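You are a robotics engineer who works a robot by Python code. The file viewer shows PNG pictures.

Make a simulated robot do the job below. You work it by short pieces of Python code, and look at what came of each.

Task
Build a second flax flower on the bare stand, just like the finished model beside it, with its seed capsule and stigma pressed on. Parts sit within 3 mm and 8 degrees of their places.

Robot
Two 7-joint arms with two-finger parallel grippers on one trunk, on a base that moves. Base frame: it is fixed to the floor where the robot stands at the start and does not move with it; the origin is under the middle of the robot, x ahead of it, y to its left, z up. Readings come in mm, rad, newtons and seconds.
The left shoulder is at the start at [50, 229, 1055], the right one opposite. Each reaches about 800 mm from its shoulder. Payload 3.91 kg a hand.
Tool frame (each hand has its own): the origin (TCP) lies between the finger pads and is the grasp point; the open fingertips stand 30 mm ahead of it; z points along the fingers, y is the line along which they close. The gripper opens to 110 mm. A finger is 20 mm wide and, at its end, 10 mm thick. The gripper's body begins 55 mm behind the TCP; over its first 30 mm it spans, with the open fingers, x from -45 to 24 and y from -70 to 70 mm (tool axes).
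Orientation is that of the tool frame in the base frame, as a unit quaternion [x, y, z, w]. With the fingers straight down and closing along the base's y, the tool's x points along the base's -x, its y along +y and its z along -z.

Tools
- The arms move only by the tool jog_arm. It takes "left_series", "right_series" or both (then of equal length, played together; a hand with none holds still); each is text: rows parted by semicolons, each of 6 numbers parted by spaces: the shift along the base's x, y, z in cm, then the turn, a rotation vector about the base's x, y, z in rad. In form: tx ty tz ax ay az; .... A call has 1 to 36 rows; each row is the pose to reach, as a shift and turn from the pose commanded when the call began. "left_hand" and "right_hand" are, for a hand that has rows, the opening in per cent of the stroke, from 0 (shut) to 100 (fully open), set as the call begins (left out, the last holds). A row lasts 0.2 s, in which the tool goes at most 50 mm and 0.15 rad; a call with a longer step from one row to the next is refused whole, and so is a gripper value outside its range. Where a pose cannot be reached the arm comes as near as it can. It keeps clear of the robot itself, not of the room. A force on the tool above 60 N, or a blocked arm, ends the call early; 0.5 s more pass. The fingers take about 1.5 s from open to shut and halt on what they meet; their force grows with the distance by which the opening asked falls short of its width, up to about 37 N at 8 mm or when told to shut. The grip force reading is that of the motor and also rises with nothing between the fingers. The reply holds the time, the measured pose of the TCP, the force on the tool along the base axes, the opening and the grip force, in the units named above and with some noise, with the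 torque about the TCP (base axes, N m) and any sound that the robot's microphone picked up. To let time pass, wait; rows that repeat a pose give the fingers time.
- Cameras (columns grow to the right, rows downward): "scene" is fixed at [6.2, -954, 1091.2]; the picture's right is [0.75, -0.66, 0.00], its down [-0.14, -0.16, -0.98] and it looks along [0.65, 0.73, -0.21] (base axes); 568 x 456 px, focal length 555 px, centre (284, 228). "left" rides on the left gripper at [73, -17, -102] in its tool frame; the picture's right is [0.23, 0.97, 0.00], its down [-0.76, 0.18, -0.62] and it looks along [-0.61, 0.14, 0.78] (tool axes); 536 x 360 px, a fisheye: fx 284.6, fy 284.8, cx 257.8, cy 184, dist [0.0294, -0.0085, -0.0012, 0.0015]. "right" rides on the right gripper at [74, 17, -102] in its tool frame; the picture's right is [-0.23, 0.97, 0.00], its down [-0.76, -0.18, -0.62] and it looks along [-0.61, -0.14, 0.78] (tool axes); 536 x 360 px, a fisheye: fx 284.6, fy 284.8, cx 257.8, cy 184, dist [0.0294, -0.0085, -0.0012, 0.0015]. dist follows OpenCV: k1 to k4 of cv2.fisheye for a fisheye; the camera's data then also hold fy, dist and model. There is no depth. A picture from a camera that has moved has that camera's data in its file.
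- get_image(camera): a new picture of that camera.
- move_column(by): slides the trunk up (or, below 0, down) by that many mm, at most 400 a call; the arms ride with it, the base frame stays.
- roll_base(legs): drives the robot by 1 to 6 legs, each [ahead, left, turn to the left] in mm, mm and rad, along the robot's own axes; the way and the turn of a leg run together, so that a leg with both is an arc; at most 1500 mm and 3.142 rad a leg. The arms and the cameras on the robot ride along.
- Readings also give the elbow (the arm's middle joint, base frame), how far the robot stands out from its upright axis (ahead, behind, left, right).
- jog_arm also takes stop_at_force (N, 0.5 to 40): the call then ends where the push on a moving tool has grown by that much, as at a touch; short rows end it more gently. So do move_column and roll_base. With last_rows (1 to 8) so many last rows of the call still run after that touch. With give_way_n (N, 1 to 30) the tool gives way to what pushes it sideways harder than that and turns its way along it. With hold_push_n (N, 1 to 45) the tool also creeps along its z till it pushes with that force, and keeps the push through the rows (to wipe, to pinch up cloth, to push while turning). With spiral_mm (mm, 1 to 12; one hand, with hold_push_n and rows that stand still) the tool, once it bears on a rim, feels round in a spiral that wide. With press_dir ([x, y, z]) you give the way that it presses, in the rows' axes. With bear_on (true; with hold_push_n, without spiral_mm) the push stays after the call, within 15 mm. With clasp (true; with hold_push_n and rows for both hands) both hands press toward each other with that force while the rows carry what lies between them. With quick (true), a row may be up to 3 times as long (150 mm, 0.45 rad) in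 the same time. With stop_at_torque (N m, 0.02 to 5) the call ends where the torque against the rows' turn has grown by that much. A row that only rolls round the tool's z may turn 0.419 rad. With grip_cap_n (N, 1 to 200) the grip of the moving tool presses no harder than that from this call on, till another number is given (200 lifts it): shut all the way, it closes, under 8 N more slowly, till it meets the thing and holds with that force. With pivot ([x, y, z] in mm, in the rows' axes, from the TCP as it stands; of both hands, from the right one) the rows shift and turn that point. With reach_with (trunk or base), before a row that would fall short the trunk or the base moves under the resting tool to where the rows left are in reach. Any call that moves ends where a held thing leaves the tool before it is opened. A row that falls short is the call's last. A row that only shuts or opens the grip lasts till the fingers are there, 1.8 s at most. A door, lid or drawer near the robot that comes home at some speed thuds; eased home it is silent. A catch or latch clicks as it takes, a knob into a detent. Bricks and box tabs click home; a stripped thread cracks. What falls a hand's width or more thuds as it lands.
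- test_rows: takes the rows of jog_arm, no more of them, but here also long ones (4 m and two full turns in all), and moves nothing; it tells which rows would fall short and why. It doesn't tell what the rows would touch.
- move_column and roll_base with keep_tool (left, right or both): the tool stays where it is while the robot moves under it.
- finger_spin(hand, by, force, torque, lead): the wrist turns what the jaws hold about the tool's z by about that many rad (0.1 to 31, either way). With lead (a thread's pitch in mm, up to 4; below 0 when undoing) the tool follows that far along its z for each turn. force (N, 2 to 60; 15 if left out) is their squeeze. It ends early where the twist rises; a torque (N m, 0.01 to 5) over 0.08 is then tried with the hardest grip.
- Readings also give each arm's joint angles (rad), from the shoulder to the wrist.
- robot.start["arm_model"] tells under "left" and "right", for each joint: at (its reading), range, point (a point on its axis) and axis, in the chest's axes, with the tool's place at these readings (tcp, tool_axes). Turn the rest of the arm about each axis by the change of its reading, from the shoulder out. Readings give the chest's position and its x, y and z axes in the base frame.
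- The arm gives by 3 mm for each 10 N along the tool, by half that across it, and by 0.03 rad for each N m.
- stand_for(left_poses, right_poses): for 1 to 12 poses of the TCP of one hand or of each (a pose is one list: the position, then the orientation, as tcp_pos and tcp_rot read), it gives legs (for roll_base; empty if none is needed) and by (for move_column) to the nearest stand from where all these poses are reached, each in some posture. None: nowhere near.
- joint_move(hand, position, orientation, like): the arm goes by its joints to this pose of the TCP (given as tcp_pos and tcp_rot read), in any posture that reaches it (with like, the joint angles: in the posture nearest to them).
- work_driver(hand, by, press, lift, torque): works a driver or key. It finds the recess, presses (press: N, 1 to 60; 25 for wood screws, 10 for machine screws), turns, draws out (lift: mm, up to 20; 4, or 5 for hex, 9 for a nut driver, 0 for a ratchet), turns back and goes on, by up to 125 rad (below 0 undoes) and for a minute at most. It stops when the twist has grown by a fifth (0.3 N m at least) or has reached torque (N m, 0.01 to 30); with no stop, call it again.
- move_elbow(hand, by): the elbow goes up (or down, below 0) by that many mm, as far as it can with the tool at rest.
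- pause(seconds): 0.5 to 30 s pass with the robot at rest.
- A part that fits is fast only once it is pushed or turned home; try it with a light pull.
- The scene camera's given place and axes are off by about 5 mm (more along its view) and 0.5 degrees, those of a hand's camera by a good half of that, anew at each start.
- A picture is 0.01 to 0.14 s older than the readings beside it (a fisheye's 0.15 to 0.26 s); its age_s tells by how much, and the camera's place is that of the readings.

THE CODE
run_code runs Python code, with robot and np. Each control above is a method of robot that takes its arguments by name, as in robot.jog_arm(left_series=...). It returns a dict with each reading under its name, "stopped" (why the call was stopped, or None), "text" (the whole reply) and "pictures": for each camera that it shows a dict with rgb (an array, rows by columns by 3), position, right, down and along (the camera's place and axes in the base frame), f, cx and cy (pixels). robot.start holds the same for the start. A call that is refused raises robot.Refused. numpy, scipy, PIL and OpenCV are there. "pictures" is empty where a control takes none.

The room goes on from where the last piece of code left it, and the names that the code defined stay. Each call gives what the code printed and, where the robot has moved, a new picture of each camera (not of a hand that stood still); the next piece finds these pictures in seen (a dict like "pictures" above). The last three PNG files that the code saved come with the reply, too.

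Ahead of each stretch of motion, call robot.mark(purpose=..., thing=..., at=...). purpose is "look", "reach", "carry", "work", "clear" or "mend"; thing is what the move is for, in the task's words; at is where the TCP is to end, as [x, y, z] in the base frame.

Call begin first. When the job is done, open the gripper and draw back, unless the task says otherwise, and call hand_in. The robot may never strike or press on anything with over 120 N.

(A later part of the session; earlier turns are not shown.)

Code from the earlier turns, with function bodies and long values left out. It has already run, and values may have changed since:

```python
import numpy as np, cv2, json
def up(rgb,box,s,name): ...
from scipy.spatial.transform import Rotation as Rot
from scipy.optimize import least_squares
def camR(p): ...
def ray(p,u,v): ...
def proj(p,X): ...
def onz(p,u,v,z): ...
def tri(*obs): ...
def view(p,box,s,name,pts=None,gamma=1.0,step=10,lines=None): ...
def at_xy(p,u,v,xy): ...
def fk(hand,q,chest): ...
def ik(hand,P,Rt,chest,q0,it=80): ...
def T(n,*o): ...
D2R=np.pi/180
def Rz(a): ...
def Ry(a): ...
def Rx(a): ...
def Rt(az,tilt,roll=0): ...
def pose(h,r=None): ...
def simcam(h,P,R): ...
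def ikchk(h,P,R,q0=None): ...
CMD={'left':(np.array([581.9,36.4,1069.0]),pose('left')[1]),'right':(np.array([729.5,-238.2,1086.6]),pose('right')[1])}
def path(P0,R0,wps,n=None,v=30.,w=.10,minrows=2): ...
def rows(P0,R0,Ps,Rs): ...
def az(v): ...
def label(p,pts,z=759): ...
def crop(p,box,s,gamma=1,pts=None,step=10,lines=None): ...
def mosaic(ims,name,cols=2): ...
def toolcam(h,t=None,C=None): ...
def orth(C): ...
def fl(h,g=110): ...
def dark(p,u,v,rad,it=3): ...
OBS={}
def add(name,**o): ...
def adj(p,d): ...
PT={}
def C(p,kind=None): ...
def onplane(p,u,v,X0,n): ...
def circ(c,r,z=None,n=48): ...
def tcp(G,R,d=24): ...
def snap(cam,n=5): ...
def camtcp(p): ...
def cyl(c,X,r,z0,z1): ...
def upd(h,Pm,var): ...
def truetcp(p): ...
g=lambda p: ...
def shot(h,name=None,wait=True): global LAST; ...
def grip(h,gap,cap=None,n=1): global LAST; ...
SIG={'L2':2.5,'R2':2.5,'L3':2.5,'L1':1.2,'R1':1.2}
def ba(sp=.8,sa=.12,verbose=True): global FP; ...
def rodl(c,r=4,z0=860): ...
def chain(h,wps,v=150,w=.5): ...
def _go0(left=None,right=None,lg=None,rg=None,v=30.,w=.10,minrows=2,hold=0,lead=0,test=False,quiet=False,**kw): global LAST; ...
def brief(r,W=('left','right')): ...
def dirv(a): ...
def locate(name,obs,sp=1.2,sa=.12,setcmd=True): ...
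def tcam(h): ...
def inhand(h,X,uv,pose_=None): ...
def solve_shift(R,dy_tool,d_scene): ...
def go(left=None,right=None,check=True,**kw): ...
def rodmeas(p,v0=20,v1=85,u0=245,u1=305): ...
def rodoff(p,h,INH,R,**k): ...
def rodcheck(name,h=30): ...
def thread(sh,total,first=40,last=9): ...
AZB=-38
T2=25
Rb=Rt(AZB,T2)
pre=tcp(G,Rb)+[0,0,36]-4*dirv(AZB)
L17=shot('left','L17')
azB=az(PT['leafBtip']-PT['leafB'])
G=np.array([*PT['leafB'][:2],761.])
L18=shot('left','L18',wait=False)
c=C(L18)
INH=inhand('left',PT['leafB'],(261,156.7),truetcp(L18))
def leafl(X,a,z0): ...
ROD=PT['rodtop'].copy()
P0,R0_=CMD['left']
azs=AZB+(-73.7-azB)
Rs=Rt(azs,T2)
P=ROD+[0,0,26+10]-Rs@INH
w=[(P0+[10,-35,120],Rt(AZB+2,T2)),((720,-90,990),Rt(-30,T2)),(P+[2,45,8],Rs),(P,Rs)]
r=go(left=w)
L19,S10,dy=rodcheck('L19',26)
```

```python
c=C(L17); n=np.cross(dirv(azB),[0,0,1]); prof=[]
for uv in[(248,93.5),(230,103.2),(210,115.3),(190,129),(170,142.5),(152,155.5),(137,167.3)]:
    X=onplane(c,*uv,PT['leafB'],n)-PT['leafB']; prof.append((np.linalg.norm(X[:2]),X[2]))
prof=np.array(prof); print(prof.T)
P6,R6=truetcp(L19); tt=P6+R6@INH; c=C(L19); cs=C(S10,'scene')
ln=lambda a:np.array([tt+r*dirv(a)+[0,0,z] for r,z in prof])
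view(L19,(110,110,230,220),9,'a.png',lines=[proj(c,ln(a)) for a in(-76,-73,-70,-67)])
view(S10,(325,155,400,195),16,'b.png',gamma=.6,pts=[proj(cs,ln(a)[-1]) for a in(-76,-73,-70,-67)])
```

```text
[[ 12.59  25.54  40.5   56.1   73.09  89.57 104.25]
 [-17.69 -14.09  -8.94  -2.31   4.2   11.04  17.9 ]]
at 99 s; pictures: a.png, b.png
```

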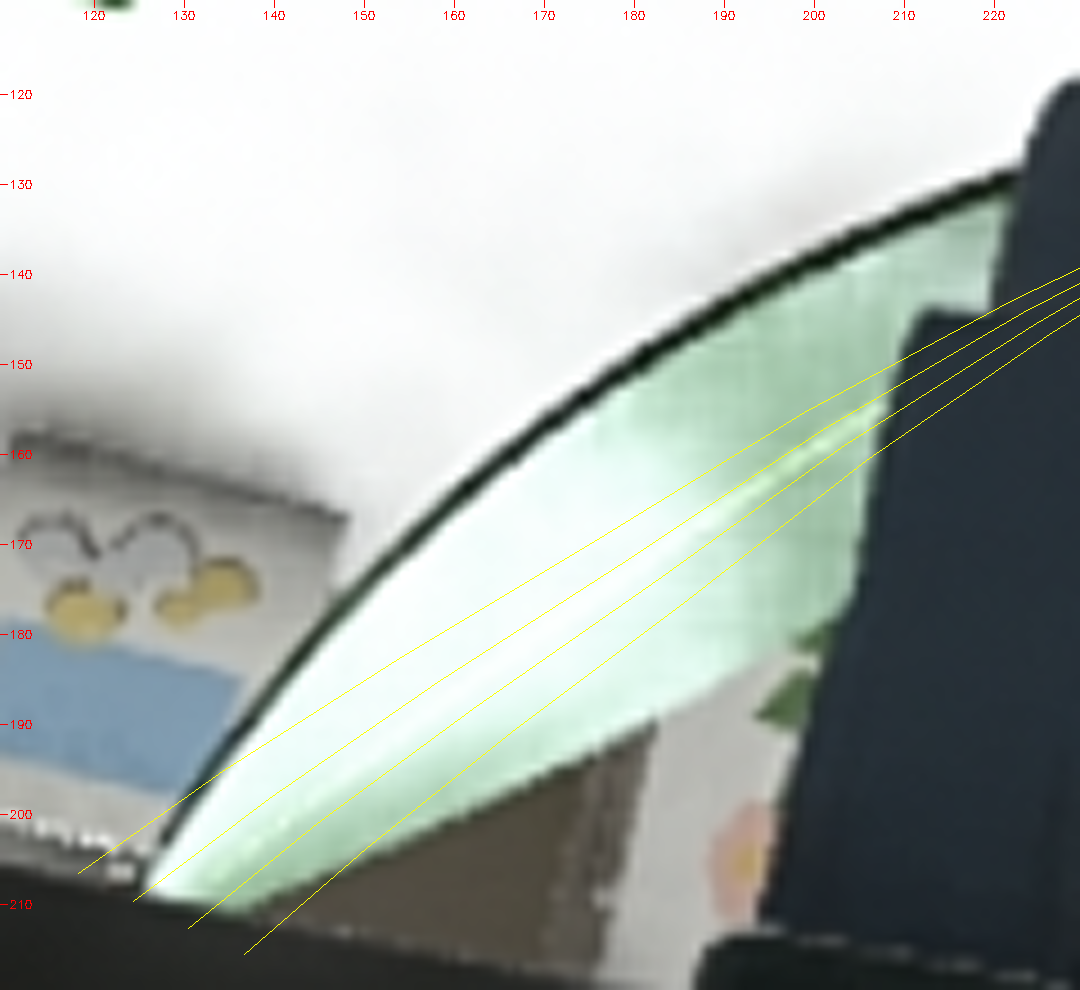

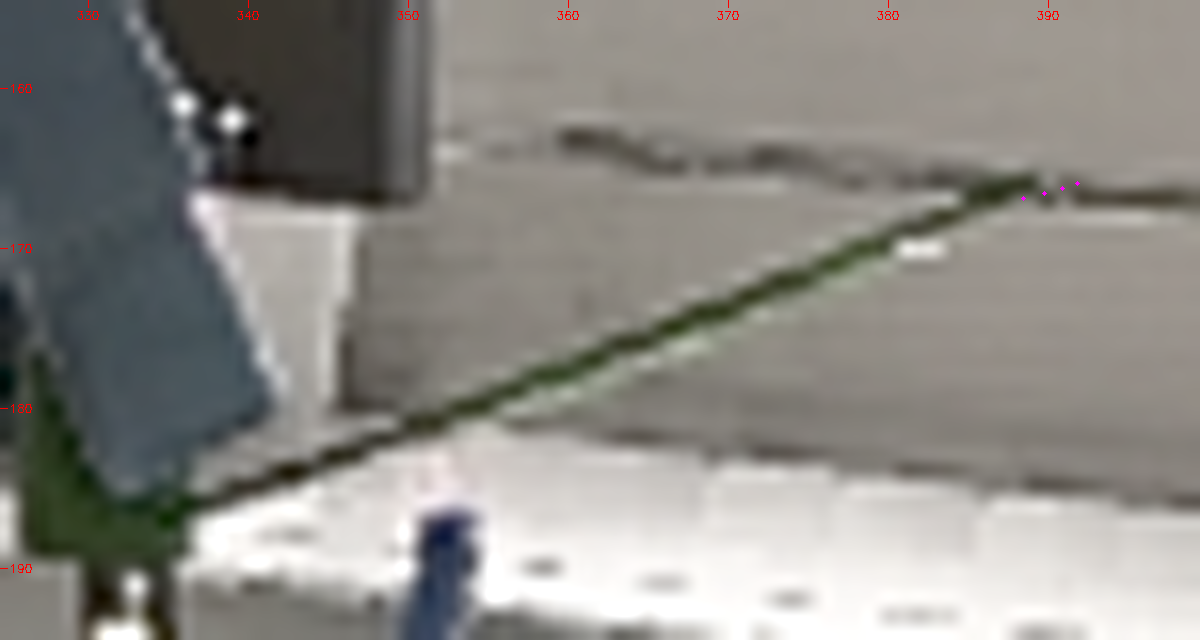

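```python
def thread(sh,total,first=40,last=9,dyaw=0):
    P0,R0_=CMD['left']; R1_=Rz(dyaw)@R0_; P1=P0+sh+R0_@INH-R1_@INH
    r=go(left=[(P1+[0,0,-5],R1_),(P1+[0,0,-first],R1_)],v=5,stop_at_force=4)
    if not r['stopped'] and total-first-6>1:
        P0,R0_=CMD['left']; r=go(left=[(P0+[0,0,-(total-first-6)],R0_)],v=8,stop_at_force=5)
    if not r['stopped']:
        P0,R0_=CMD['left']; r=go(left=[(P0+[0,0,-last],R0_)],v=1.6,stop_at_force=2.5)
    return r
sh=solve_shift(CMD['left'][1],.95,1.7); print(sh)
r=thread(sh,974.5-871.5,last=11,dyaw=-1.2)
L20=shot('left'); P7,R7=truetcp(L20); print('tube top',P7+R7@INH); S8=snap('scene')
mosaic([crop(L20,(100,0,450,230),3,gamma=.6,step=20),crop(S8,(270,170,410,325),6,gamma=.6)],'b.png')
```

```text
[ 2.41 -0.05  0.  ]
10 rows: every row is in reach
left pos [ 699.2 -282.9  950.7] err [-1.72 -0.03  0.72] rot err [ 0.   -0.22  0.18] F [-3.0, -0.1, 1.0]  gap 19.0 grip 17.6 q [ 2.07 -0.19 -1.75  1.64 -1.54  1.19 -1.72] elbow [653.6, 41.3, 1197.3]
stopped: None | chest [334.3, -112.0, 1056.8] | t 101.0 {}
9 rows: every row is in reach
left pos [ 699.  -283.7  942.2] err [0. 0. 0.] rot err [0. 0. 0.] F [-3.2, 1.0, -0.8]  gap 19.0 grip 18.3 q [ 2.05 -0.2  -1.76  1.65 -1.55  1.18 -1.71] elbow [651.6, 41.1, 1191.2]
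stopped: stopped in row 3 (left hand): the force on the tool changed by as much as was asked; the commanded pose now lies on the row's line, as far along as the tool got | chest [334.5, -112.1, 1056.7] | t 102.2 {}
cmd now [ 700.92 -282.87  942.14]
left cam-tcp [ 699.36 -282.5   942.69] vs cmd [-1.56  0.37  0.55] [ 0.04 -0.12  0.13]
tube top [ 707.72 -286.57  927.92]
at 103 s; pictures: scene, left
```

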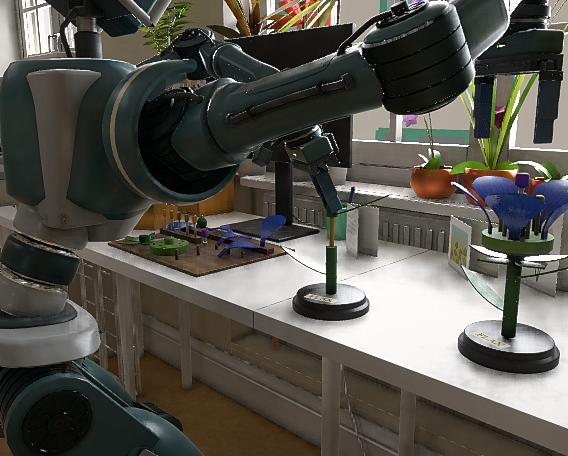

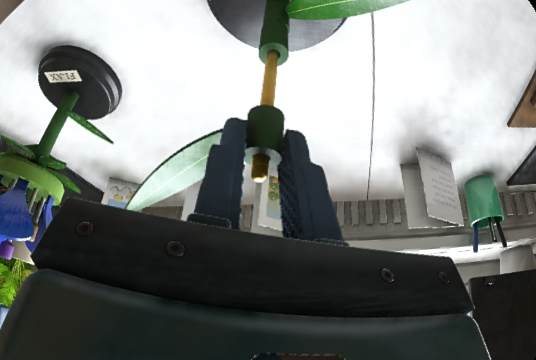

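```python
P0,R0_=CMD['left']
r=go(left=[(P0+[-.9,.3,-6],R0_),(P0+[-.9,.3,-50],R0_)],v=7,stop_at_force=7)
if not r['stopped']:
    P0,R0_=CMD['left']; r=go(left=[(P0+[0,0,-11],R0_)],v=1.6,stop_at_force=3)
L20=shot('left'); P7,R7=truetcp(L20); print('tube top',P7+R7@INH); S8=snap('scene')
mosaic([crop(L20,(100,0,450,230),3,gamma=.6,step=20),crop(S8,(270,170,410,325),6,gamma=.6)],'b.png')
```

```text
9 rows: every row is in reach
left pos [ 697.4 -283.3  892.4] err [-2.62 -0.73  0.26] rot err [ 0.   -0.22  0.18] F [-3.0, 0.9, 1.2]  gap 19.0 grip 18.2 q [ 1.98 -0.23 -1.85  1.66 -1.65  1.11 -1.63] elbow [659.7, 31.5, 1169.4]
stopped: None | chest [334.4, -112.1, 1056.8] | t 105.2 {}
9 rows: every row is in reach
left pos [ 698.8 -283.3  886.8] err [0. 0. 0.] rot err [0. 0. 0.] F [-0.3, -0.5, -0.9]  gap 19.0 grip 17.6 q [ 1.98 -0.23 -1.86  1.67 -1.66  1.11 -1.62] elbow [659.7, 27.6, 1173.2]
stopped: stopped in row 8 (left hand): the force on the tool changed by as much as was asked; the commanded pose now lies on the row's line, as far along as the tool got | chest [334.6, -112.1, 1056.7] | t 107.3 {}
cmd now [ 700.02 -282.57  886.81]
left cam-tcp [ 697.96 -283.77  886.74] vs cmd [-2.06 -1.19 -0.07] [-0.07 -0.22  0.11]
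tube top [ 706.34 -287.87  871.99]
at 108 s; pictures: scene, left
```

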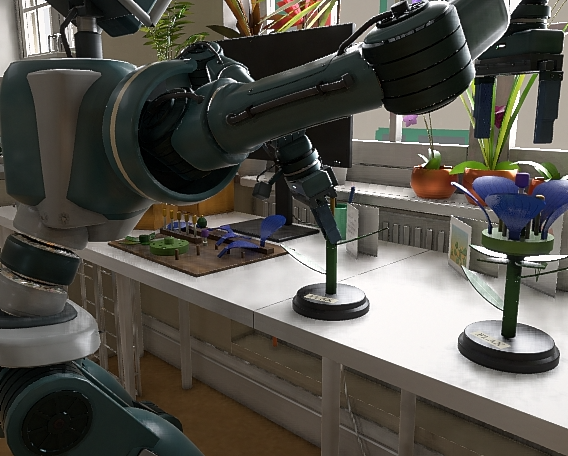

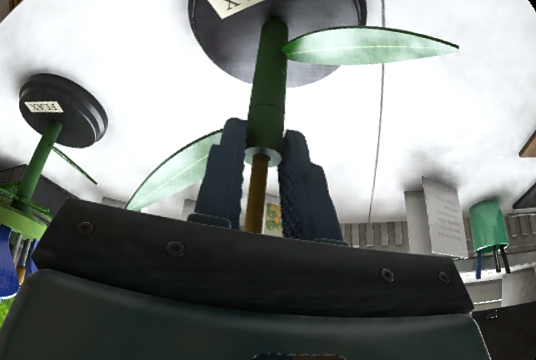

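```python
P0,R0_=CMD['left']; CMD['left']=(np.array([698.6,-283.1,886.8]),R0_); P0=CMD['left'][0]
Pc=P0-45*R0_[:,2]-14*dirv(-25)
robot.mark(purpose="clear",thing="upper leaf piece",at=list(Pc))
r=go(left=[(Pc,R0_)],lg=37,lead=2,v=20)
cx=PT['calyx']; print(cx,[az(PT['sep%d'%i]-cx)%72 for i in(1,2,3,4)])
AZB=20; T2=15; Rb=Rt(AZB,T2); G=np.array([*cx[:2],755.5]); pre=tcp(G,Rb,25)+[0,0,40]
w=[((660,-180,945),Rt(-18,20)),((690,60,900),Rt(0,15)),(pre+[0,-40,25],Rt(17,T2)),(pre,Rb)]
robot.mark(purpose="reach",thing="calyx",at=list(tcp(G,Rb,25)))
r=go(left=w,w=.12,v=35)
L21=shot('left','L21'); c=C(L21)
for n in('calyx','sep1','sep2','sep3','sep4','hub','dh4','dh5','dh3','ds3','ds4','slot4','bcNL'): print(n,proj(c,PT[n]))
view(L21,(40,0,500,240),3,'a.png',gamma=.7,lines=cyl(c,cx,12,740.5,760.3),step=20)
```

```text
4 rows: every row is in reach
left pos [ 669.5 -270.3  929. ] err [ 0.75 -1.3   1.42] rot err [-0.   -0.34  0.08] F [0.1, -0.3, -0.5]  gap 37.1 grip 0.0 q [ 2.06 -0.18 -1.77  1.78 -1.6   1.18 -1.58] elbow [651.9, 44.1, 1195.2]
stopped: None | chest [334.6, -112.1, 1056.7] | t 109.6 {}
[669.01 352.79 760.25] [np.float64(37.24417410049963), np.float64(38.148332836302565), np.float64(39.05575707819784), np.float64(39.47185033493008)]
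22 rows: every row is in reach
left pos [663.  353.7 818.4] err [ 0.07  3.12 -1.25] rot err [-0.15  0.15  0.32] F [0.9, -0.2, -1.0]  gap 37.1 grip 0.0 q [ 2.05  1.84 -2.18  2.15 -1.92  1.32 -2.41] elbow [329.0, 422.7, 1019.6]
stopped: None | chest [334.0, -111.5, 1061.0] | t 114.5 {}
left cam-tcp [661.55 352.01 818.39] vs cmd [-1.39  0.64 -0.94] [-0.13  0.08  0.26]
calyx [261.73 105.12]
sep1 [167.32 129.44]
sep2 [269.14 173.03]
sep3 [366.75 123.86]
sep4 [336.79   1.45]
hub [54.54 32.61]
dh4 [85.22 58.22]
dh5 [45.96 43.26]
dh3 [106.77  22.93]
ds3 [118.42  58.34]
ds4 [63.3  71.83]
slot4 [135.48 196.37]
bcNL [413.12  74.91]
at 115 s; pictures: scene, left, a.png
```

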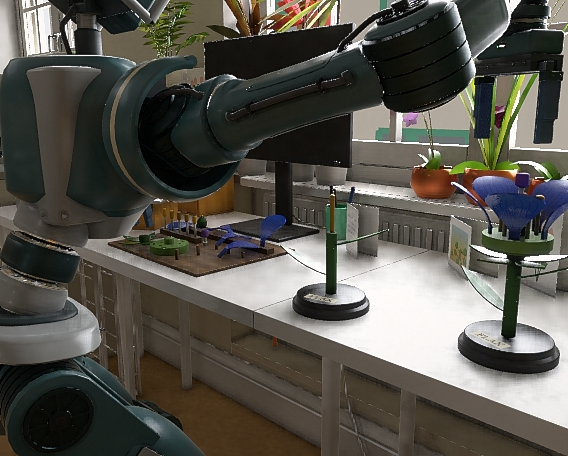

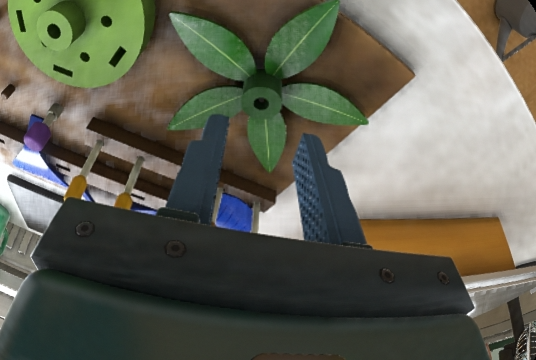

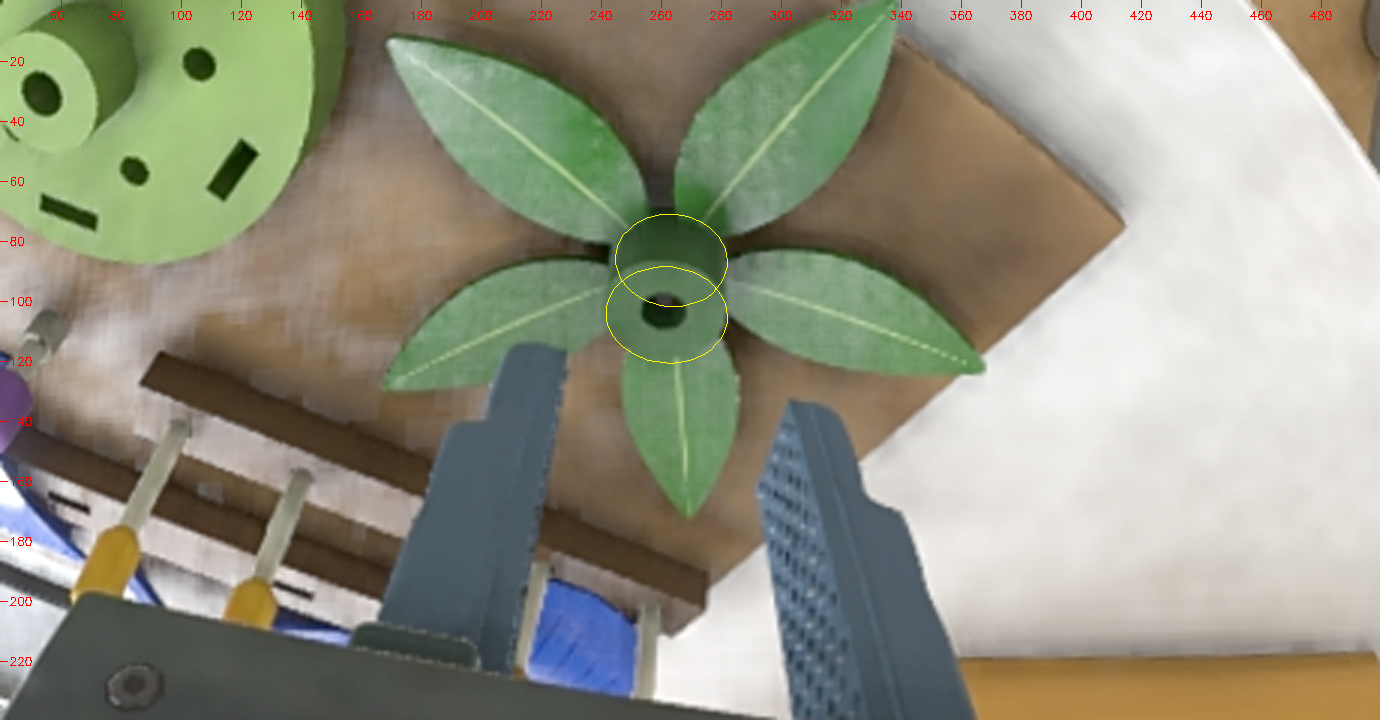

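```python
locate('L21',dict(calyx=(260.7,103.2),sep1=(166,129),sep2=(269.3,172.5),sep3=(368.3,123),hub=(53.5,30.7),dh4=(84.5,56.5),dh3=(106,21),ds3=(117,56),ds4=(62.5,70.3),bcNL=(415,74.7)),sp=1.5)
ba(sp=1.2,verbose=False); CMD['left']=(truetcp(L21)[0],CMD['left'][1]); print(CMD['left'][0])
cx=PT['calyx']; c=C(L21)
tips=[onz(c,*uv,753) for uv in[(166,129),(269.3,172.5),(368.3,123),(168.7,12)]]
print(cx,[PT['sep%d'%i] for i in(1,2,3)],[az(X-cx)%72 for X in tips],[np.linalg.norm((X-cx)[:2]) for X in tips])
G=np.array([*cx[:2],755.5])
r=go(left=[(tcp(G,Rb,25),Rb)],v=10)
r=grip('left',0,20)
L22=shot('left','L22',wait=False); c=C(L22)
view(L22,(40,0,500,240),3,'a.png',gamma=.7,lines=cyl(c,cx,12,740.5,760.3),step=20)
```

```text
locate [ 0.15  0.32  1.61 -0.01  0.05  0.11] res [ 1.2  0.7  0.8 -0.5 -0.   0.1 -0.6  0.2 -0.3 -0.2 -0.3 -0.  -0.2 -0.2  0.5  0.6 -0.3 -0.  -0.5 -0.8]
true tcp [662.77 352.8  817.65] cmd [662.95 351.37 819.33] [-0.24  0.03  0.29]
[662.51 352.4  818.11]
[668.56 351.59 761.08] [array([727.92, 311.21, 754.59]), array([723.99, 395.87, 755.02]), array([643.12, 419.68, 753.01])] [np.float64(38.771570826167455), np.float64(38.44748084510229), np.float64(38.48082630721218), np.float64(38.70911464952533)] [np.float64(73.70428076524117), np.float64(73.35316730622192), np.float64(72.7527653379274), np.float64(72.71243978039746)]
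6 rows: every row is in reach
left pos [664.1 348.5 782.2] err [ 1.62 -0.88  2.55] rot err [-0.03  0.17  0.33] F [-0.4, 0.1, -0.6]  gap 37.1 grip 0.2 q [ 1.88  1.78 -2.18  2.13 -1.98  1.16 -2.33] elbow [342.9, 427.9, 1036.9]
stopped: None | chest [333.9, -111.5, 1060.7] | t 116.6 {}
left pos [663.8 349.6 781.6] err [1.21 0.28 1.77] rot err [0.37 0.12 0.04] F [-1.7, 3.2, 1.7] [-0.37, 1.36, -0.01] gap 22.1 grip 16.7 q [ 1.88  1.78 -2.18  2.13 -1.98  1.16 -2.34] elbow [339.7, 423.9, 1034.6]
right pos [ 722.1 -591.5 1076.6] err [2.1 0.5 0.6] rot err [-0.02 -0.11 -0.29] F [-0.2, -0.8, -1.2] [-0.22, -0.04, -0.07] gap 109.9 grip 0.0 q [ 2.49  1.3  -2.03  1.53 -1.36  2.01 -2.48] elbow [452.6, -632.1, 1134.7]
stopped: None | chest [333.9, -111.3, 1060.7] | t 117.5 {}
left cam-tcp [662.64 349.36 781.18] vs cmd [0.05 0.04 1.36] [0.22 0.09 0.03]
at 118 s; pictures: scene, left, a.png
```

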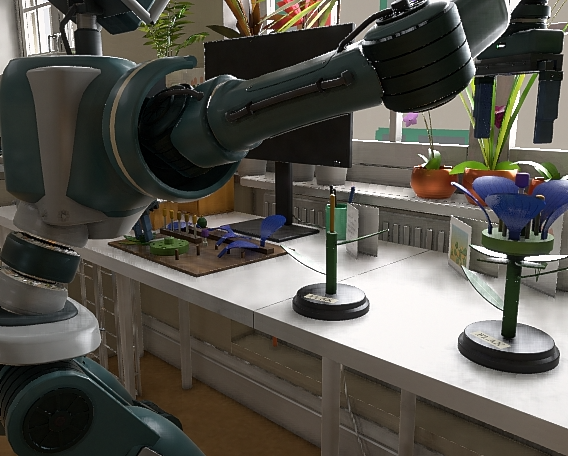

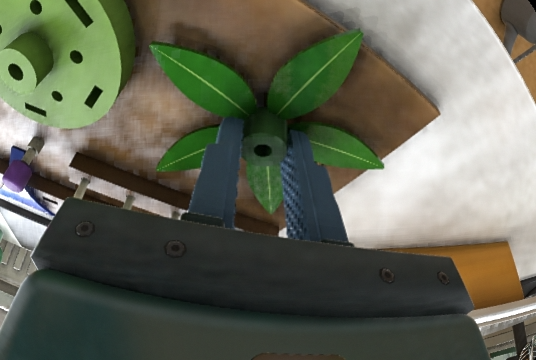

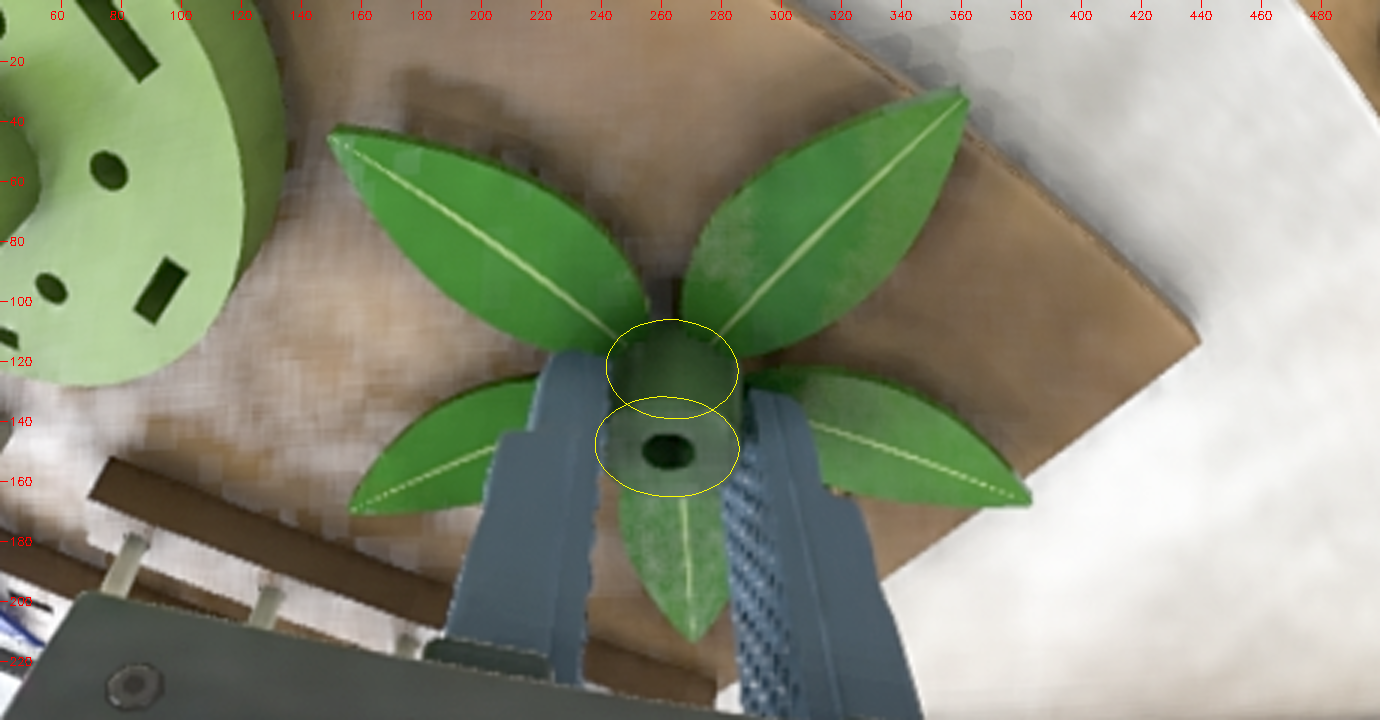

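```python
def fitpose(cam,Mp,uv,T0,R0,prior=None):
    Mp=np.array(Mp,float);uv=np.array(uv,float)
    def f(x):
        R=Rot.from_rotvec(x[3:]*D2R).as_matrix()@R0; e=(proj(cam,T0+x[:3]+Mp@R.T)-uv).ravel()/.5
        return np.r_[e,x/prior] if prior is not None else e
    s=least_squares(f,np.zeros(6),loss='soft_l1',f_scale=2); print('fit',s.x,'res',(s.fun[:2*len(uv)]*.5).round(1))
    return T0+s.x[:3],Rot.from_rotvec(s.x[3:]*D2R).as_matrix()@R0
P0,R0_=CMD['left']
CALYX=[[0,0,0]]+[73.1*dirv(38.6+72*k)+[0,0,-7.6] for k in(-1,0,1,2,3)]
INH,RIN=fitpose(tcam('left'),CALYX,[(262.6,150.2),(156,170.5),(271,213.3),(383.6,167.8),(361.3,30.5),(149,44.8)],R0_.T@(cx-P0),R0_.T,prior=[1,1,1,2,2,5])
print(INH,Rot.from_matrix(R0_@RIN).as_rotvec(degrees=True))
yaw_in=Rot.from_matrix(R0_@RIN).as_rotvec(degrees=True)[2]
azs=AZB+(51.7-72-38.6-yaw_in); Rs=Rt(azs,T2); P=ROD+[0,0,20+12]-Rs@INH; print(azs)
robot.mark(purpose="carry",thing="calyx onto the rod",at=list(P-[0,0,79]))
r=go(left=[(P0+[-.3,.7,3],R0_),(P0+[-.3,.7,28],R0_)],v=9,stop_at_force=8)
assert not r['stopped']
w=[(P0+[0,-25,120],Rt(AZB-3,T2)),((700,40,975),Rt(-12,T2)),(P+[0,70,10],Rt(azs+5,T2)),(P,Rs)]
r=go(left=w,v=33)
L23=shot('left','L23'); S10=snap('scene',8); c=C(L23); P6,R6=truetcp(L23); tt=P6+R6@INH; print('top',tt,'rod-tube',ROD-tt)
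view(L23,(130,0,410,230),5,'a.png',gamma=.7,lines=cyl(c,tt,11.5,tt[2]-20,tt[2])+rodl(c,z0=872),step=20)
view(S10,(315,170,350,210),24,'b.png',gamma=.6,step=2)
```

```text
fit [-0.05  0.31  2.25  0.02 -0.15  0.4 ] res [-0.3  0.3 -0.1 -0.2  0.1  0.3  0.2 -0.4  0.1  0.2 -0.1 -0.2]
[-1.36  0.41 22.01] [ 0.13 -0.11 -0.39]
-38.50521241836097
5 rows: every row is in reach
left pos [663.1 348.5 808.8] err [ 0.81 -1.52  0.97] rot err [ 0.05 -0.05 -0.01] F [0.4, -0.9, -0.6]  gap 22.4 grip 18.8 q [ 1.9   1.8  -2.09  2.16 -1.93  1.25 -2.37] elbow [336.2, 422.8, 1036.0]
stopped: None | chest [333.9, -111.5, 1060.7] | t 119.1 {}
25 rows: every row is in reach
left pos [ 701.5 -282.3  993.5] err [0.27 0.52 1.39] rot err [ 0.14 -0.26  0.14] F [0.2, 0.3, -0.6]  gap 22.4 grip 18.2 q [ 1.99 -0.17 -1.6   1.47 -1.36  1.37 -2.17] elbow [658.0, 48.6, 1184.4]
stopped: None | chest [334.9, -110.2, 1061.3] | t 124.5 {}
left cam-tcp [ 703.18 -284.91  993.65] vs cmd [ 1.93 -2.13  1.43] [ 0.12 -0.08  0.1 ]
top [ 708.96 -288.9   972.74] rod-tube [ -1.99   2.03 -33.54]
at 125 s; pictures: scene, left, a.png, b.png
```

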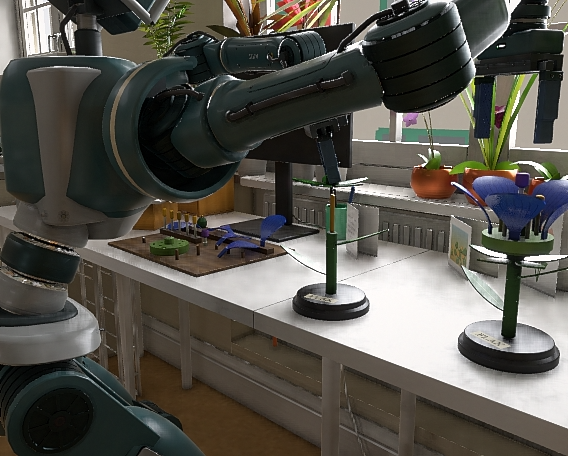

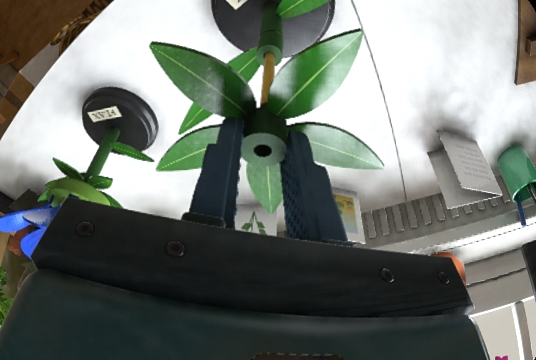

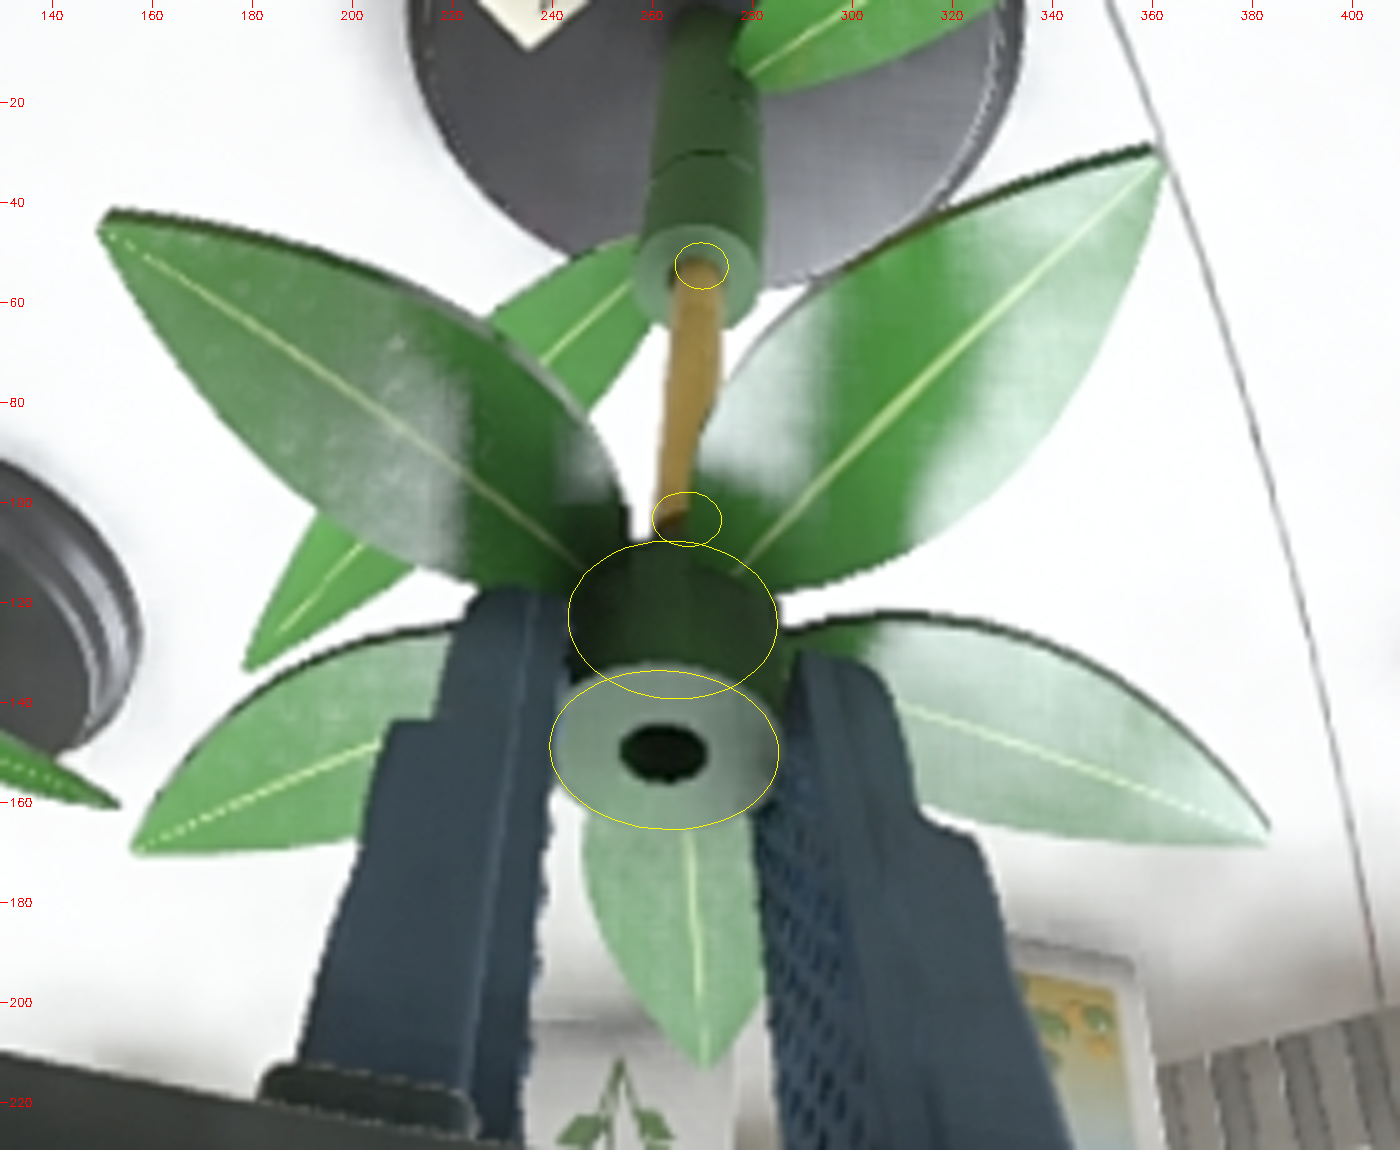

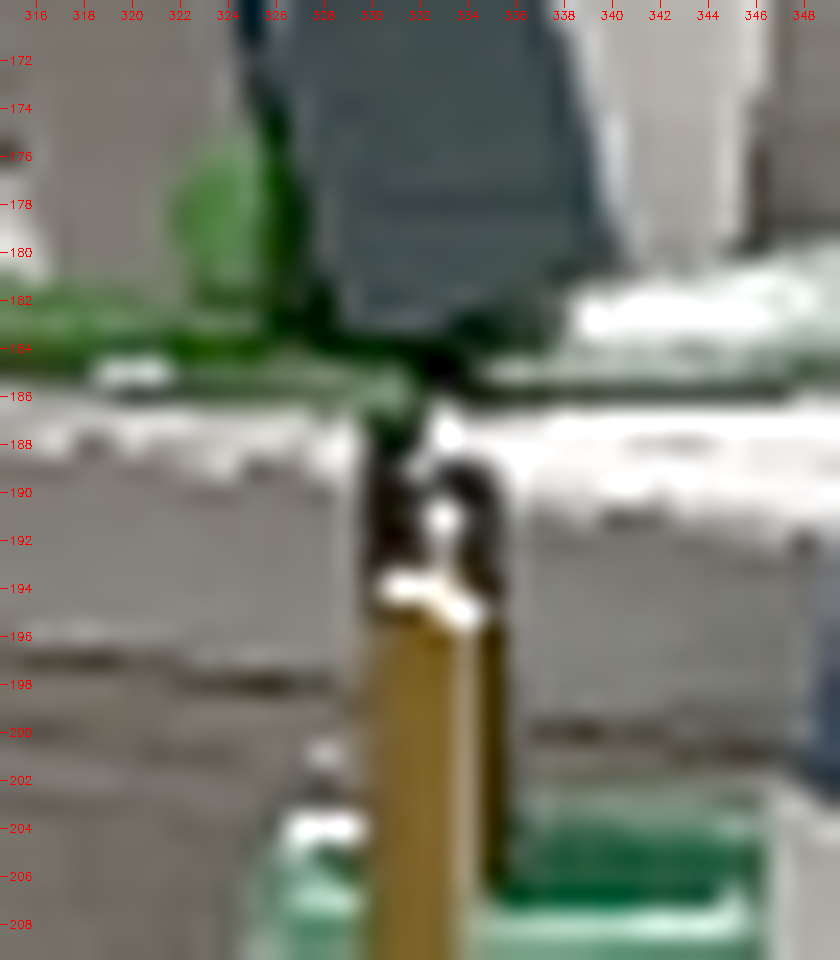

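```python
PT['stack4']=np.r_[ROD[:2]+(PT['rodfoot'][:2]-ROD[:2])*.37,872.0]
print(PT['rodfoot'],PT['lab4'])
locate('L23',dict(stack4=(269,55.6),lab4=(235.3,9.8)),sp=1.3,setcmd=False); OBS.pop('stack4'); OBS['lab4'].pop('L23')
P6,R6=truetcp(L23); tt=P6+R6@INH; print('top',tt,'rod-tube',ROD-tt)
cs=C(S10,'scene'); W=tt+np.array(CALYX)@(R6@RIN).T
print([az(w-tt)%72 for w in W[1:]]); X=onz(C(L23),178.5,133.7,872+18); print('leaf2',az(X-ROD),np.linalg.norm((X-ROD)[:2]))
view(S10,(285,165,380,200),16,'b.png',gamma=.6,step=5,pts=proj(cs,W))
```

```text
[ 706.6  -287.21  759.43] [ 690.82 -323.74  759.33]
locate [ 0.31 -1.69 -0.82 -0.04  0.01  0.03] res [ 0.3 -0.3 -0.4  0.2]
true tcp [ 701.73 -283.96  992.71] cmd [ 701.25 -282.78  992.22] [ 0.11 -0.03  0.11]
top [ 707.49 -287.96  971.8 ] rod-tube [ -0.52   1.09 -32.6 ]
[np.float64(51.834764768363186), np.float64(51.8289069355866), np.float64(51.80274871065094), np.float64(51.79155565352836), np.float64(51.811398229902665)]
leaf2 -74.85581224436095 104.72943529095194
at 125 s; pictures: b.png
```

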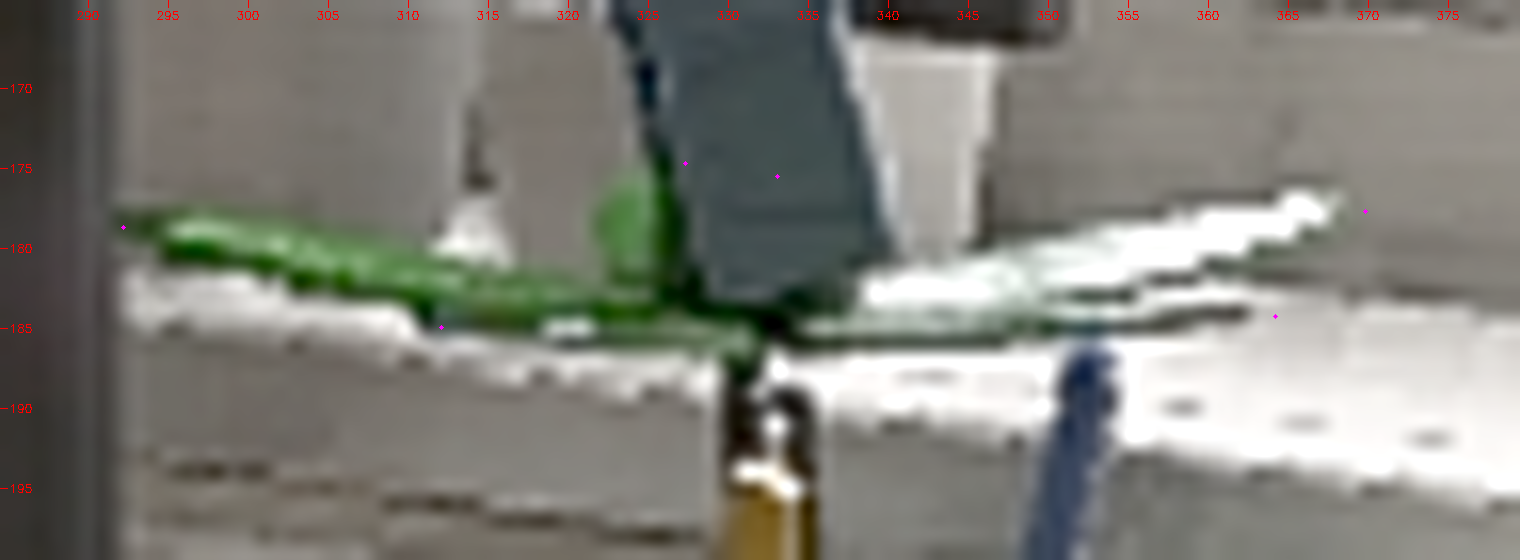

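```python
sh=solve_shift(CMD['left'][1],.45,.3); print(sh)
r=thread(sh,972.3-892,last=11)
L24=shot('left'); P7,R7=truetcp(L24); print('top',P7+R7@INH); S8=snap('scene')
mosaic([crop(L24,(100,0,450,230),3,gamma=.6,step=20),crop(S8,(270,170,410,325),6,gamma=.6)],'b.png')
```

```text
[0.57 0.13 0.  ]
10 rows: every row is in reach
left pos [ 702.2 -283.5  953.2] err [ 0.38 -0.85  0.98] rot err [ 0.14 -0.26  0.14] F [0.5, -0.5, -0.1]  gap 22.4 grip 18.0 q [ 1.93 -0.18 -1.66  1.51 -1.43  1.31 -2.13] elbow [669.2, 44.8, 1168.1]
stopped: None | chest [334.9, -110.3, 1061.3] | t 127.3 {}
6 rows: every row is in reach
left pos [ 703.7 -283.   917.9] err [ 1.85 -0.27 -0.11] rot err [ 0.14 -0.26  0.14] F [0.2, 0.2, 0.1]  gap 22.4 grip 18.0 q [ 1.88 -0.18 -1.72  1.53 -1.48  1.25 -2.09] elbow [670.5, 41.6, 1149.4]
stopped: None | chest [334.9, -110.3, 1061.3] | t 129.2 {}
9 rows: every row is in reach
left pos [ 704.2 -284.3  911.8] err [0. 0. 0.] rot err [0. 0. 0.] F [0.9, -0.2, 0.5]  gap 22.4 grip 18.4 q [ 1.87 -0.19 -1.73  1.53 -1.49  1.24 -2.09] elbow [670.3, 40.3, 1145.7]
stopped: stopped in row 8 (left hand): the force on the tool changed by as much as was asked; the commanded pose now lies on the row's line, as far along as the tool got | chest [334.8, -110.3, 1061.3] | t 131.4 {}
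cmd now [ 702.01 -282.75  911.79]
left cam-tcp [ 704.36 -284.02  911.28] vs cmd [ 2.34 -1.26 -0.51] [ 0.11 -0.1   0.05]
top [ 710.13 -288.02  890.37]
at 132 s; pictures: scene, left
```

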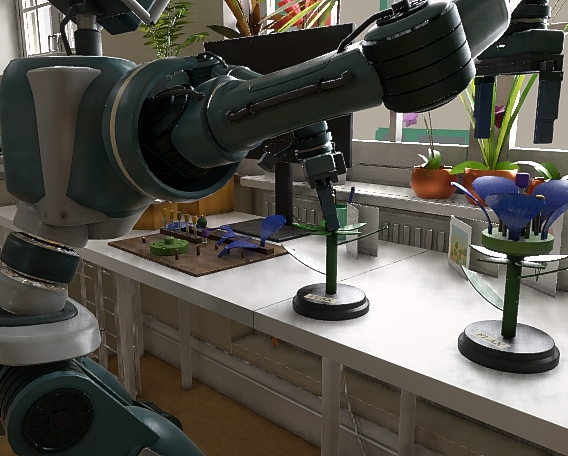

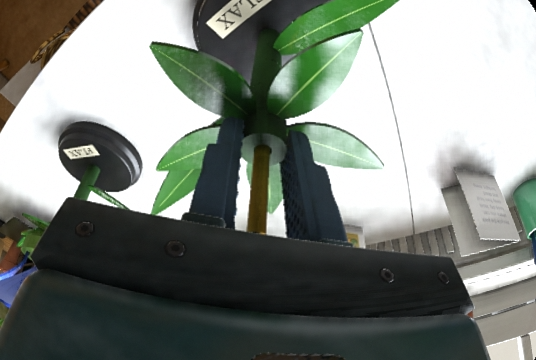

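```python
P0,R0_=CMD['left']
Pc=P0+[0,0,66]-14*dirv(-38)
robot.mark(purpose="clear",thing="calyx",at=list(Pc))
r=go(left=[(Pc,R0_)],lg=38,lead=2,v=22)
H=PT['hub']; print(H,[(round(az(PT['dh%d'%i]-H)%72,1),round(np.linalg.norm((PT['dh%d'%i]-H)[:2]),1),round(PT['dh%d'%i][2],1)) for i in range(1,6)],[(round(az(PT['ds%d'%i]-H)%72,1),round(np.linalg.norm((PT['ds%d'%i]-H)[:2]),1)) for i in range(1,6)])
AZB=20; T2=12; Rb=Rt(AZB,T2); G=np.array([*H[:2],H[2]-5.3]); pre=tcp(G,Rb,26)+[0,0,35]
w=[((690,-160,975),Rt(-24,14)),((690,60,915),Rt(4,T2)),(pre+[0,-35,22],Rt(17,T2)),(pre,Rb)]
robot.mark(purpose="reach",thing="receptacle disc",at=list(tcp(G,Rb,26)))
r=go(left=w,w=.12,v=35)
L25=shot('left','L25'); c=C(L25)
view(L25,(150,0,400,200),5,'a.png',gamma=.7,pts=proj(c,[PT[n] for n in PT if n[:2] in('dh','ds','hu')]),step=10)
```

```text
5 rows: every row is in reach
left pos [ 692.6 -275.   977.9] err [ 1.62 -0.87  0.11] rot err [ 0.07 -0.12  0.12] F [-0.1, 0.0, -0.2]  gap 38.2 grip 0.0 q [ 1.97 -0.14 -1.61  1.55 -1.4   1.35 -2.11] elbow [664.0, 54.7, 1178.3]
stopped: None | chest [334.9, -110.3, 1061.3] | t 134.0 {}
[673.62 229.33 775.91] [(np.float64(38.6), np.float64(24.9), np.float64(761.9)), (np.float64(39.2), np.float64(24.9), np.float64(762.5)), (np.float64(38.3), np.float64(25.0), np.float64(762.0)), (np.float64(38.7), np.float64(25.0), np.float64(762.0)), (np.float64(38.7), np.float64(24.9), np.float64(762.0))] [(np.float64(2.0), np.float64(35.9)), (np.float64(2.6), np.float64(36.9)), (np.float64(2.9), np.float64(37.2)), (np.float64(2.8), np.float64(37.0)), (np.float64(2.2), np.float64(36.9))]
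18 rows: every row is in reach
left pos [669.6 227.5 831.7] err [1.06 0.02 0.66] rot err [-0.03 -0.02  0.15] F [0.7, 0.5, 0.2]  gap 38.2 grip 0.1 q [ 1.85  1.49 -2.04  2.36 -1.89  1.35 -1.89] elbow [425.8, 426.3, 1065.2]
stopped: None | chest [334.9, -110.4, 1061.6] | t 138.1 {}
left cam-tcp [668.14 225.71 829.23] vs cmd [-0.6  -1.77 -1.94] [-0.15  0.13  0.14]
at 139 s; pictures: scene, left, a.png
```

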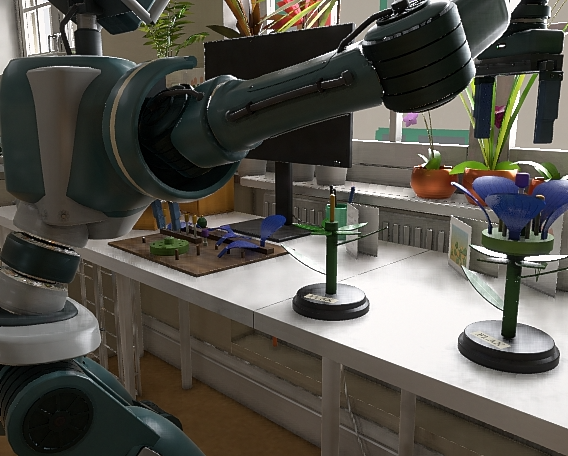

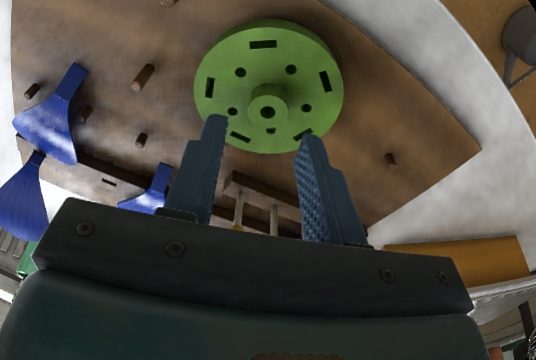

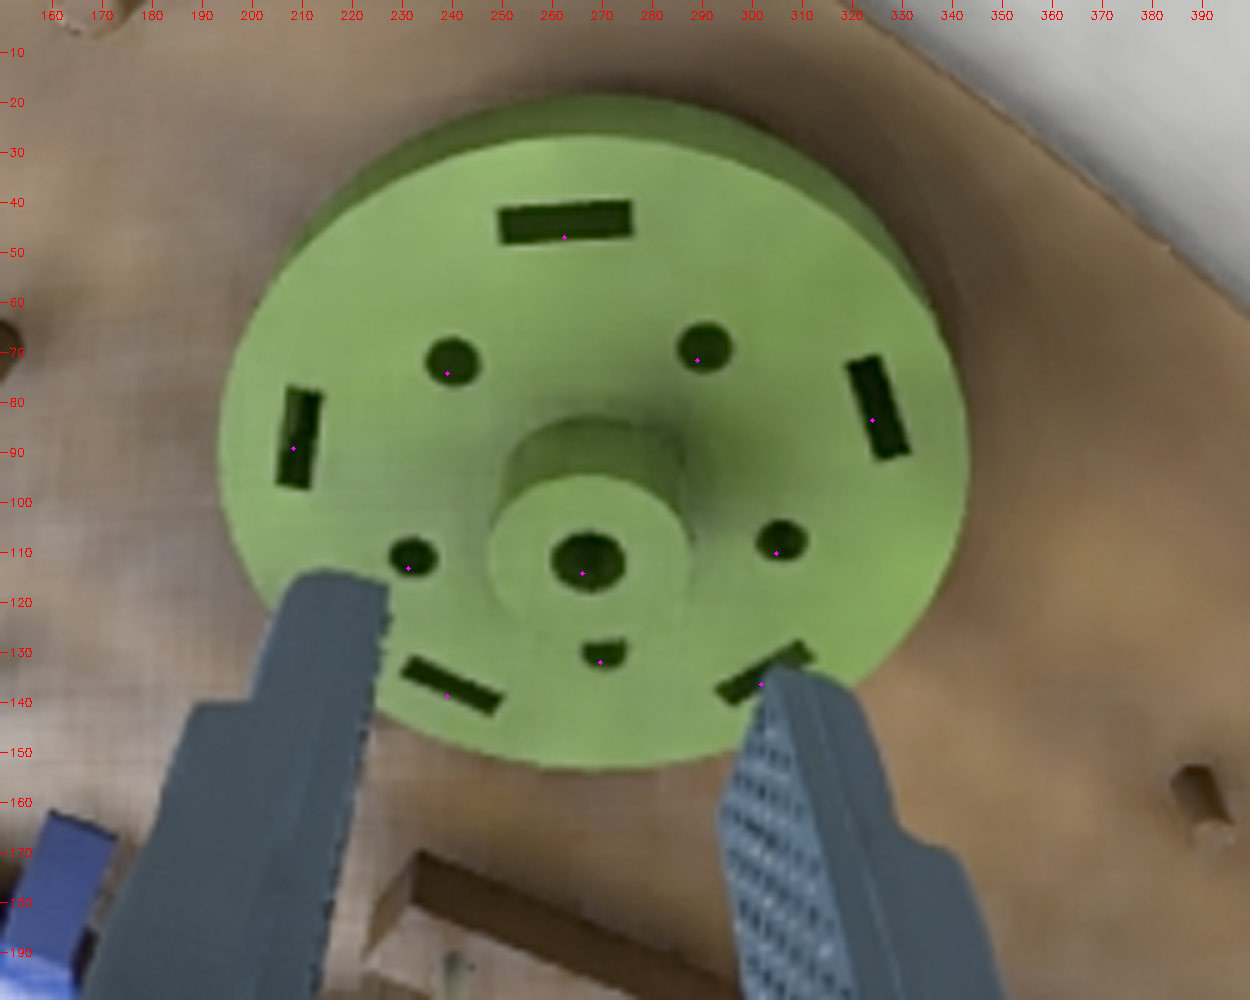

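```python
def blob(p,u,v,rad=18,ch=1,s=4):
    x0,y0=max(int(u-rad),0),max(int(v-rad),0); w=p['rgb'][y0:int(v+rad+1),x0:int(u+rad+1),ch].astype(np.float32)
    w=cv2.resize(w,None,fx=s,fy=s,interpolation=cv2.INTER_LINEAR)
    cu,cv_=(u-x0+.5)*s-.5,(v-y0+.5)*s-.5
    yy,xx=np.mgrid[:w.shape[0],:w.shape[1]]; d=np.hypot(xx-cu,yy-cv_)
    lo=np.percentile(w[d<4.5*s],12); hi=np.percentile(w,65)
    n,lab,stt,cen=cv2.connectedComponentsWithStats((w<(lo+hi)/2).astype(np.uint8))
    k=min(range(1,n),key=lambda i:np.hypot(*(cen[i]-[cu,cv_]))+(1e3 if stt[i,4]<4*s*s else 0))
    return (round((cen[k][0]+.5)/s-.5+x0,2),round((cen[k][1]+.5)/s-.5+y0,2))
ob={n:blob(L25,*(proj(c,PT[n])+[1,-2])) for n in('hub','dh1','dh2','dh3','dh5','ds1','ds2','ds4','ds5')}; print(ob)
locate('L25',ob,sp=1.5); OBS['ds1'].pop('R0',None); add('slot2',L25=blob(L25,*proj(C(L25),PT['slot2']),rad=10)); add('bcNL',L25=(482,150))
ba(sp=1.2,verbose=False); CMD['left']=(truetcp(L25)[0],CMD['left'][1]); H=PT['hub']; print(CMD['left'][0],H)
G=np.array([*H[:2],H[2]-5.6])
r=go(left=[(tcp(G,Rb,26),Rb)],v=10)
r=grip('left',0,25)
L26=shot('left','L26',wait=False); c=C(L26)
view(L26,(150,20,400,220),5,'a.png',gamma=.7,pts=proj(c,[PT[n] for n in PT if n[:2] in('dh','ds','hu')]),step=10)
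```

```text
{'hub': (np.float64(267.27), np.float64(111.86)), 'dh1': (np.float64(240.19), np.float64(72.05)), 'dh2': (np.float64(290.39), np.float64(69.28)), 'dh3': (np.float64(305.79), np.float64(107.58)), 'dh5': (np.float64(232.13), np.float64(111.01)), 'ds1': (np.float64(262.95), np.float64(43.97)), 'ds2': (np.float64(325.15), np.float64(81.07)), 'ds4': (np.float64(239.87), np.float64(136.65)), 'ds5': (np.float64(209.39), np.float64(87.17))}
locate [-0.58  1.28  0.44  0.03  0.03 -0.04] res [-0.1 -0.1 -0.1 -0.3 -0.2 -0.2  0.1  0.3 -0.  -0.   0.5  0.5 -0.1  0.1  0.1  0.1 -0.2 -0.3]
true tcp [669.48 225.86 830.01] cmd [668.74 227.48 831.17] [-0.13  0.11  0.09]
[669.2  225.95 829.81] [673.44 229.3  775.87]
5 rows: every row is in reach
left pos [667.9 229.3 795.7] err [-0.46  1.85  0.  ] rot err [-0.03 -0.02  0.15] F [-0.3, -0.7, 0.0]  gap 38.2 grip 0.0 q [ 1.76  1.48 -2.09  2.33 -1.99  1.26 -1.86] elbow [428.9, 424.1, 1059.5]
stopped: None | chest [334.8, -110.3, 1061.6] | t 140.1 {}
left pos [668.4 228.3 796.9] err [0.07 0.72 1.2 ] rot err [ 0.12 -0.22  0.16] F [-0.5, -0.1, 0.3] [-0.16, -0.25, 0.07] gap 22.7 grip 21.6 q [ 1.76  1.48 -2.09  2.34 -2.    1.26 -1.85] elbow [430.6, 424.4, 1058.3]
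right pos [ 722.  -591.8 1076.5] err [2.  0.2 0.5] rot err [-0.02 -0.11 -0.29] F [0.3, -0.3, -0.5] [-0.09, -0.09, -0.07] gap 109.9 grip 0.0 q [ 2.49  1.3  -2.03  1.53 -1.36  2.01 -2.48] elbow [452.6, -632.1, 1134.7]
stopped: None | chest [334.9, -110.4, 1061.6] | t 141.5 {}
left cam-tcp [666.32 226.93 796.62] vs cmd [-2.01 -0.66  0.92] [-0.01 -0.2   0.14]
at 142 s; pictures: scene, left, a.png
```

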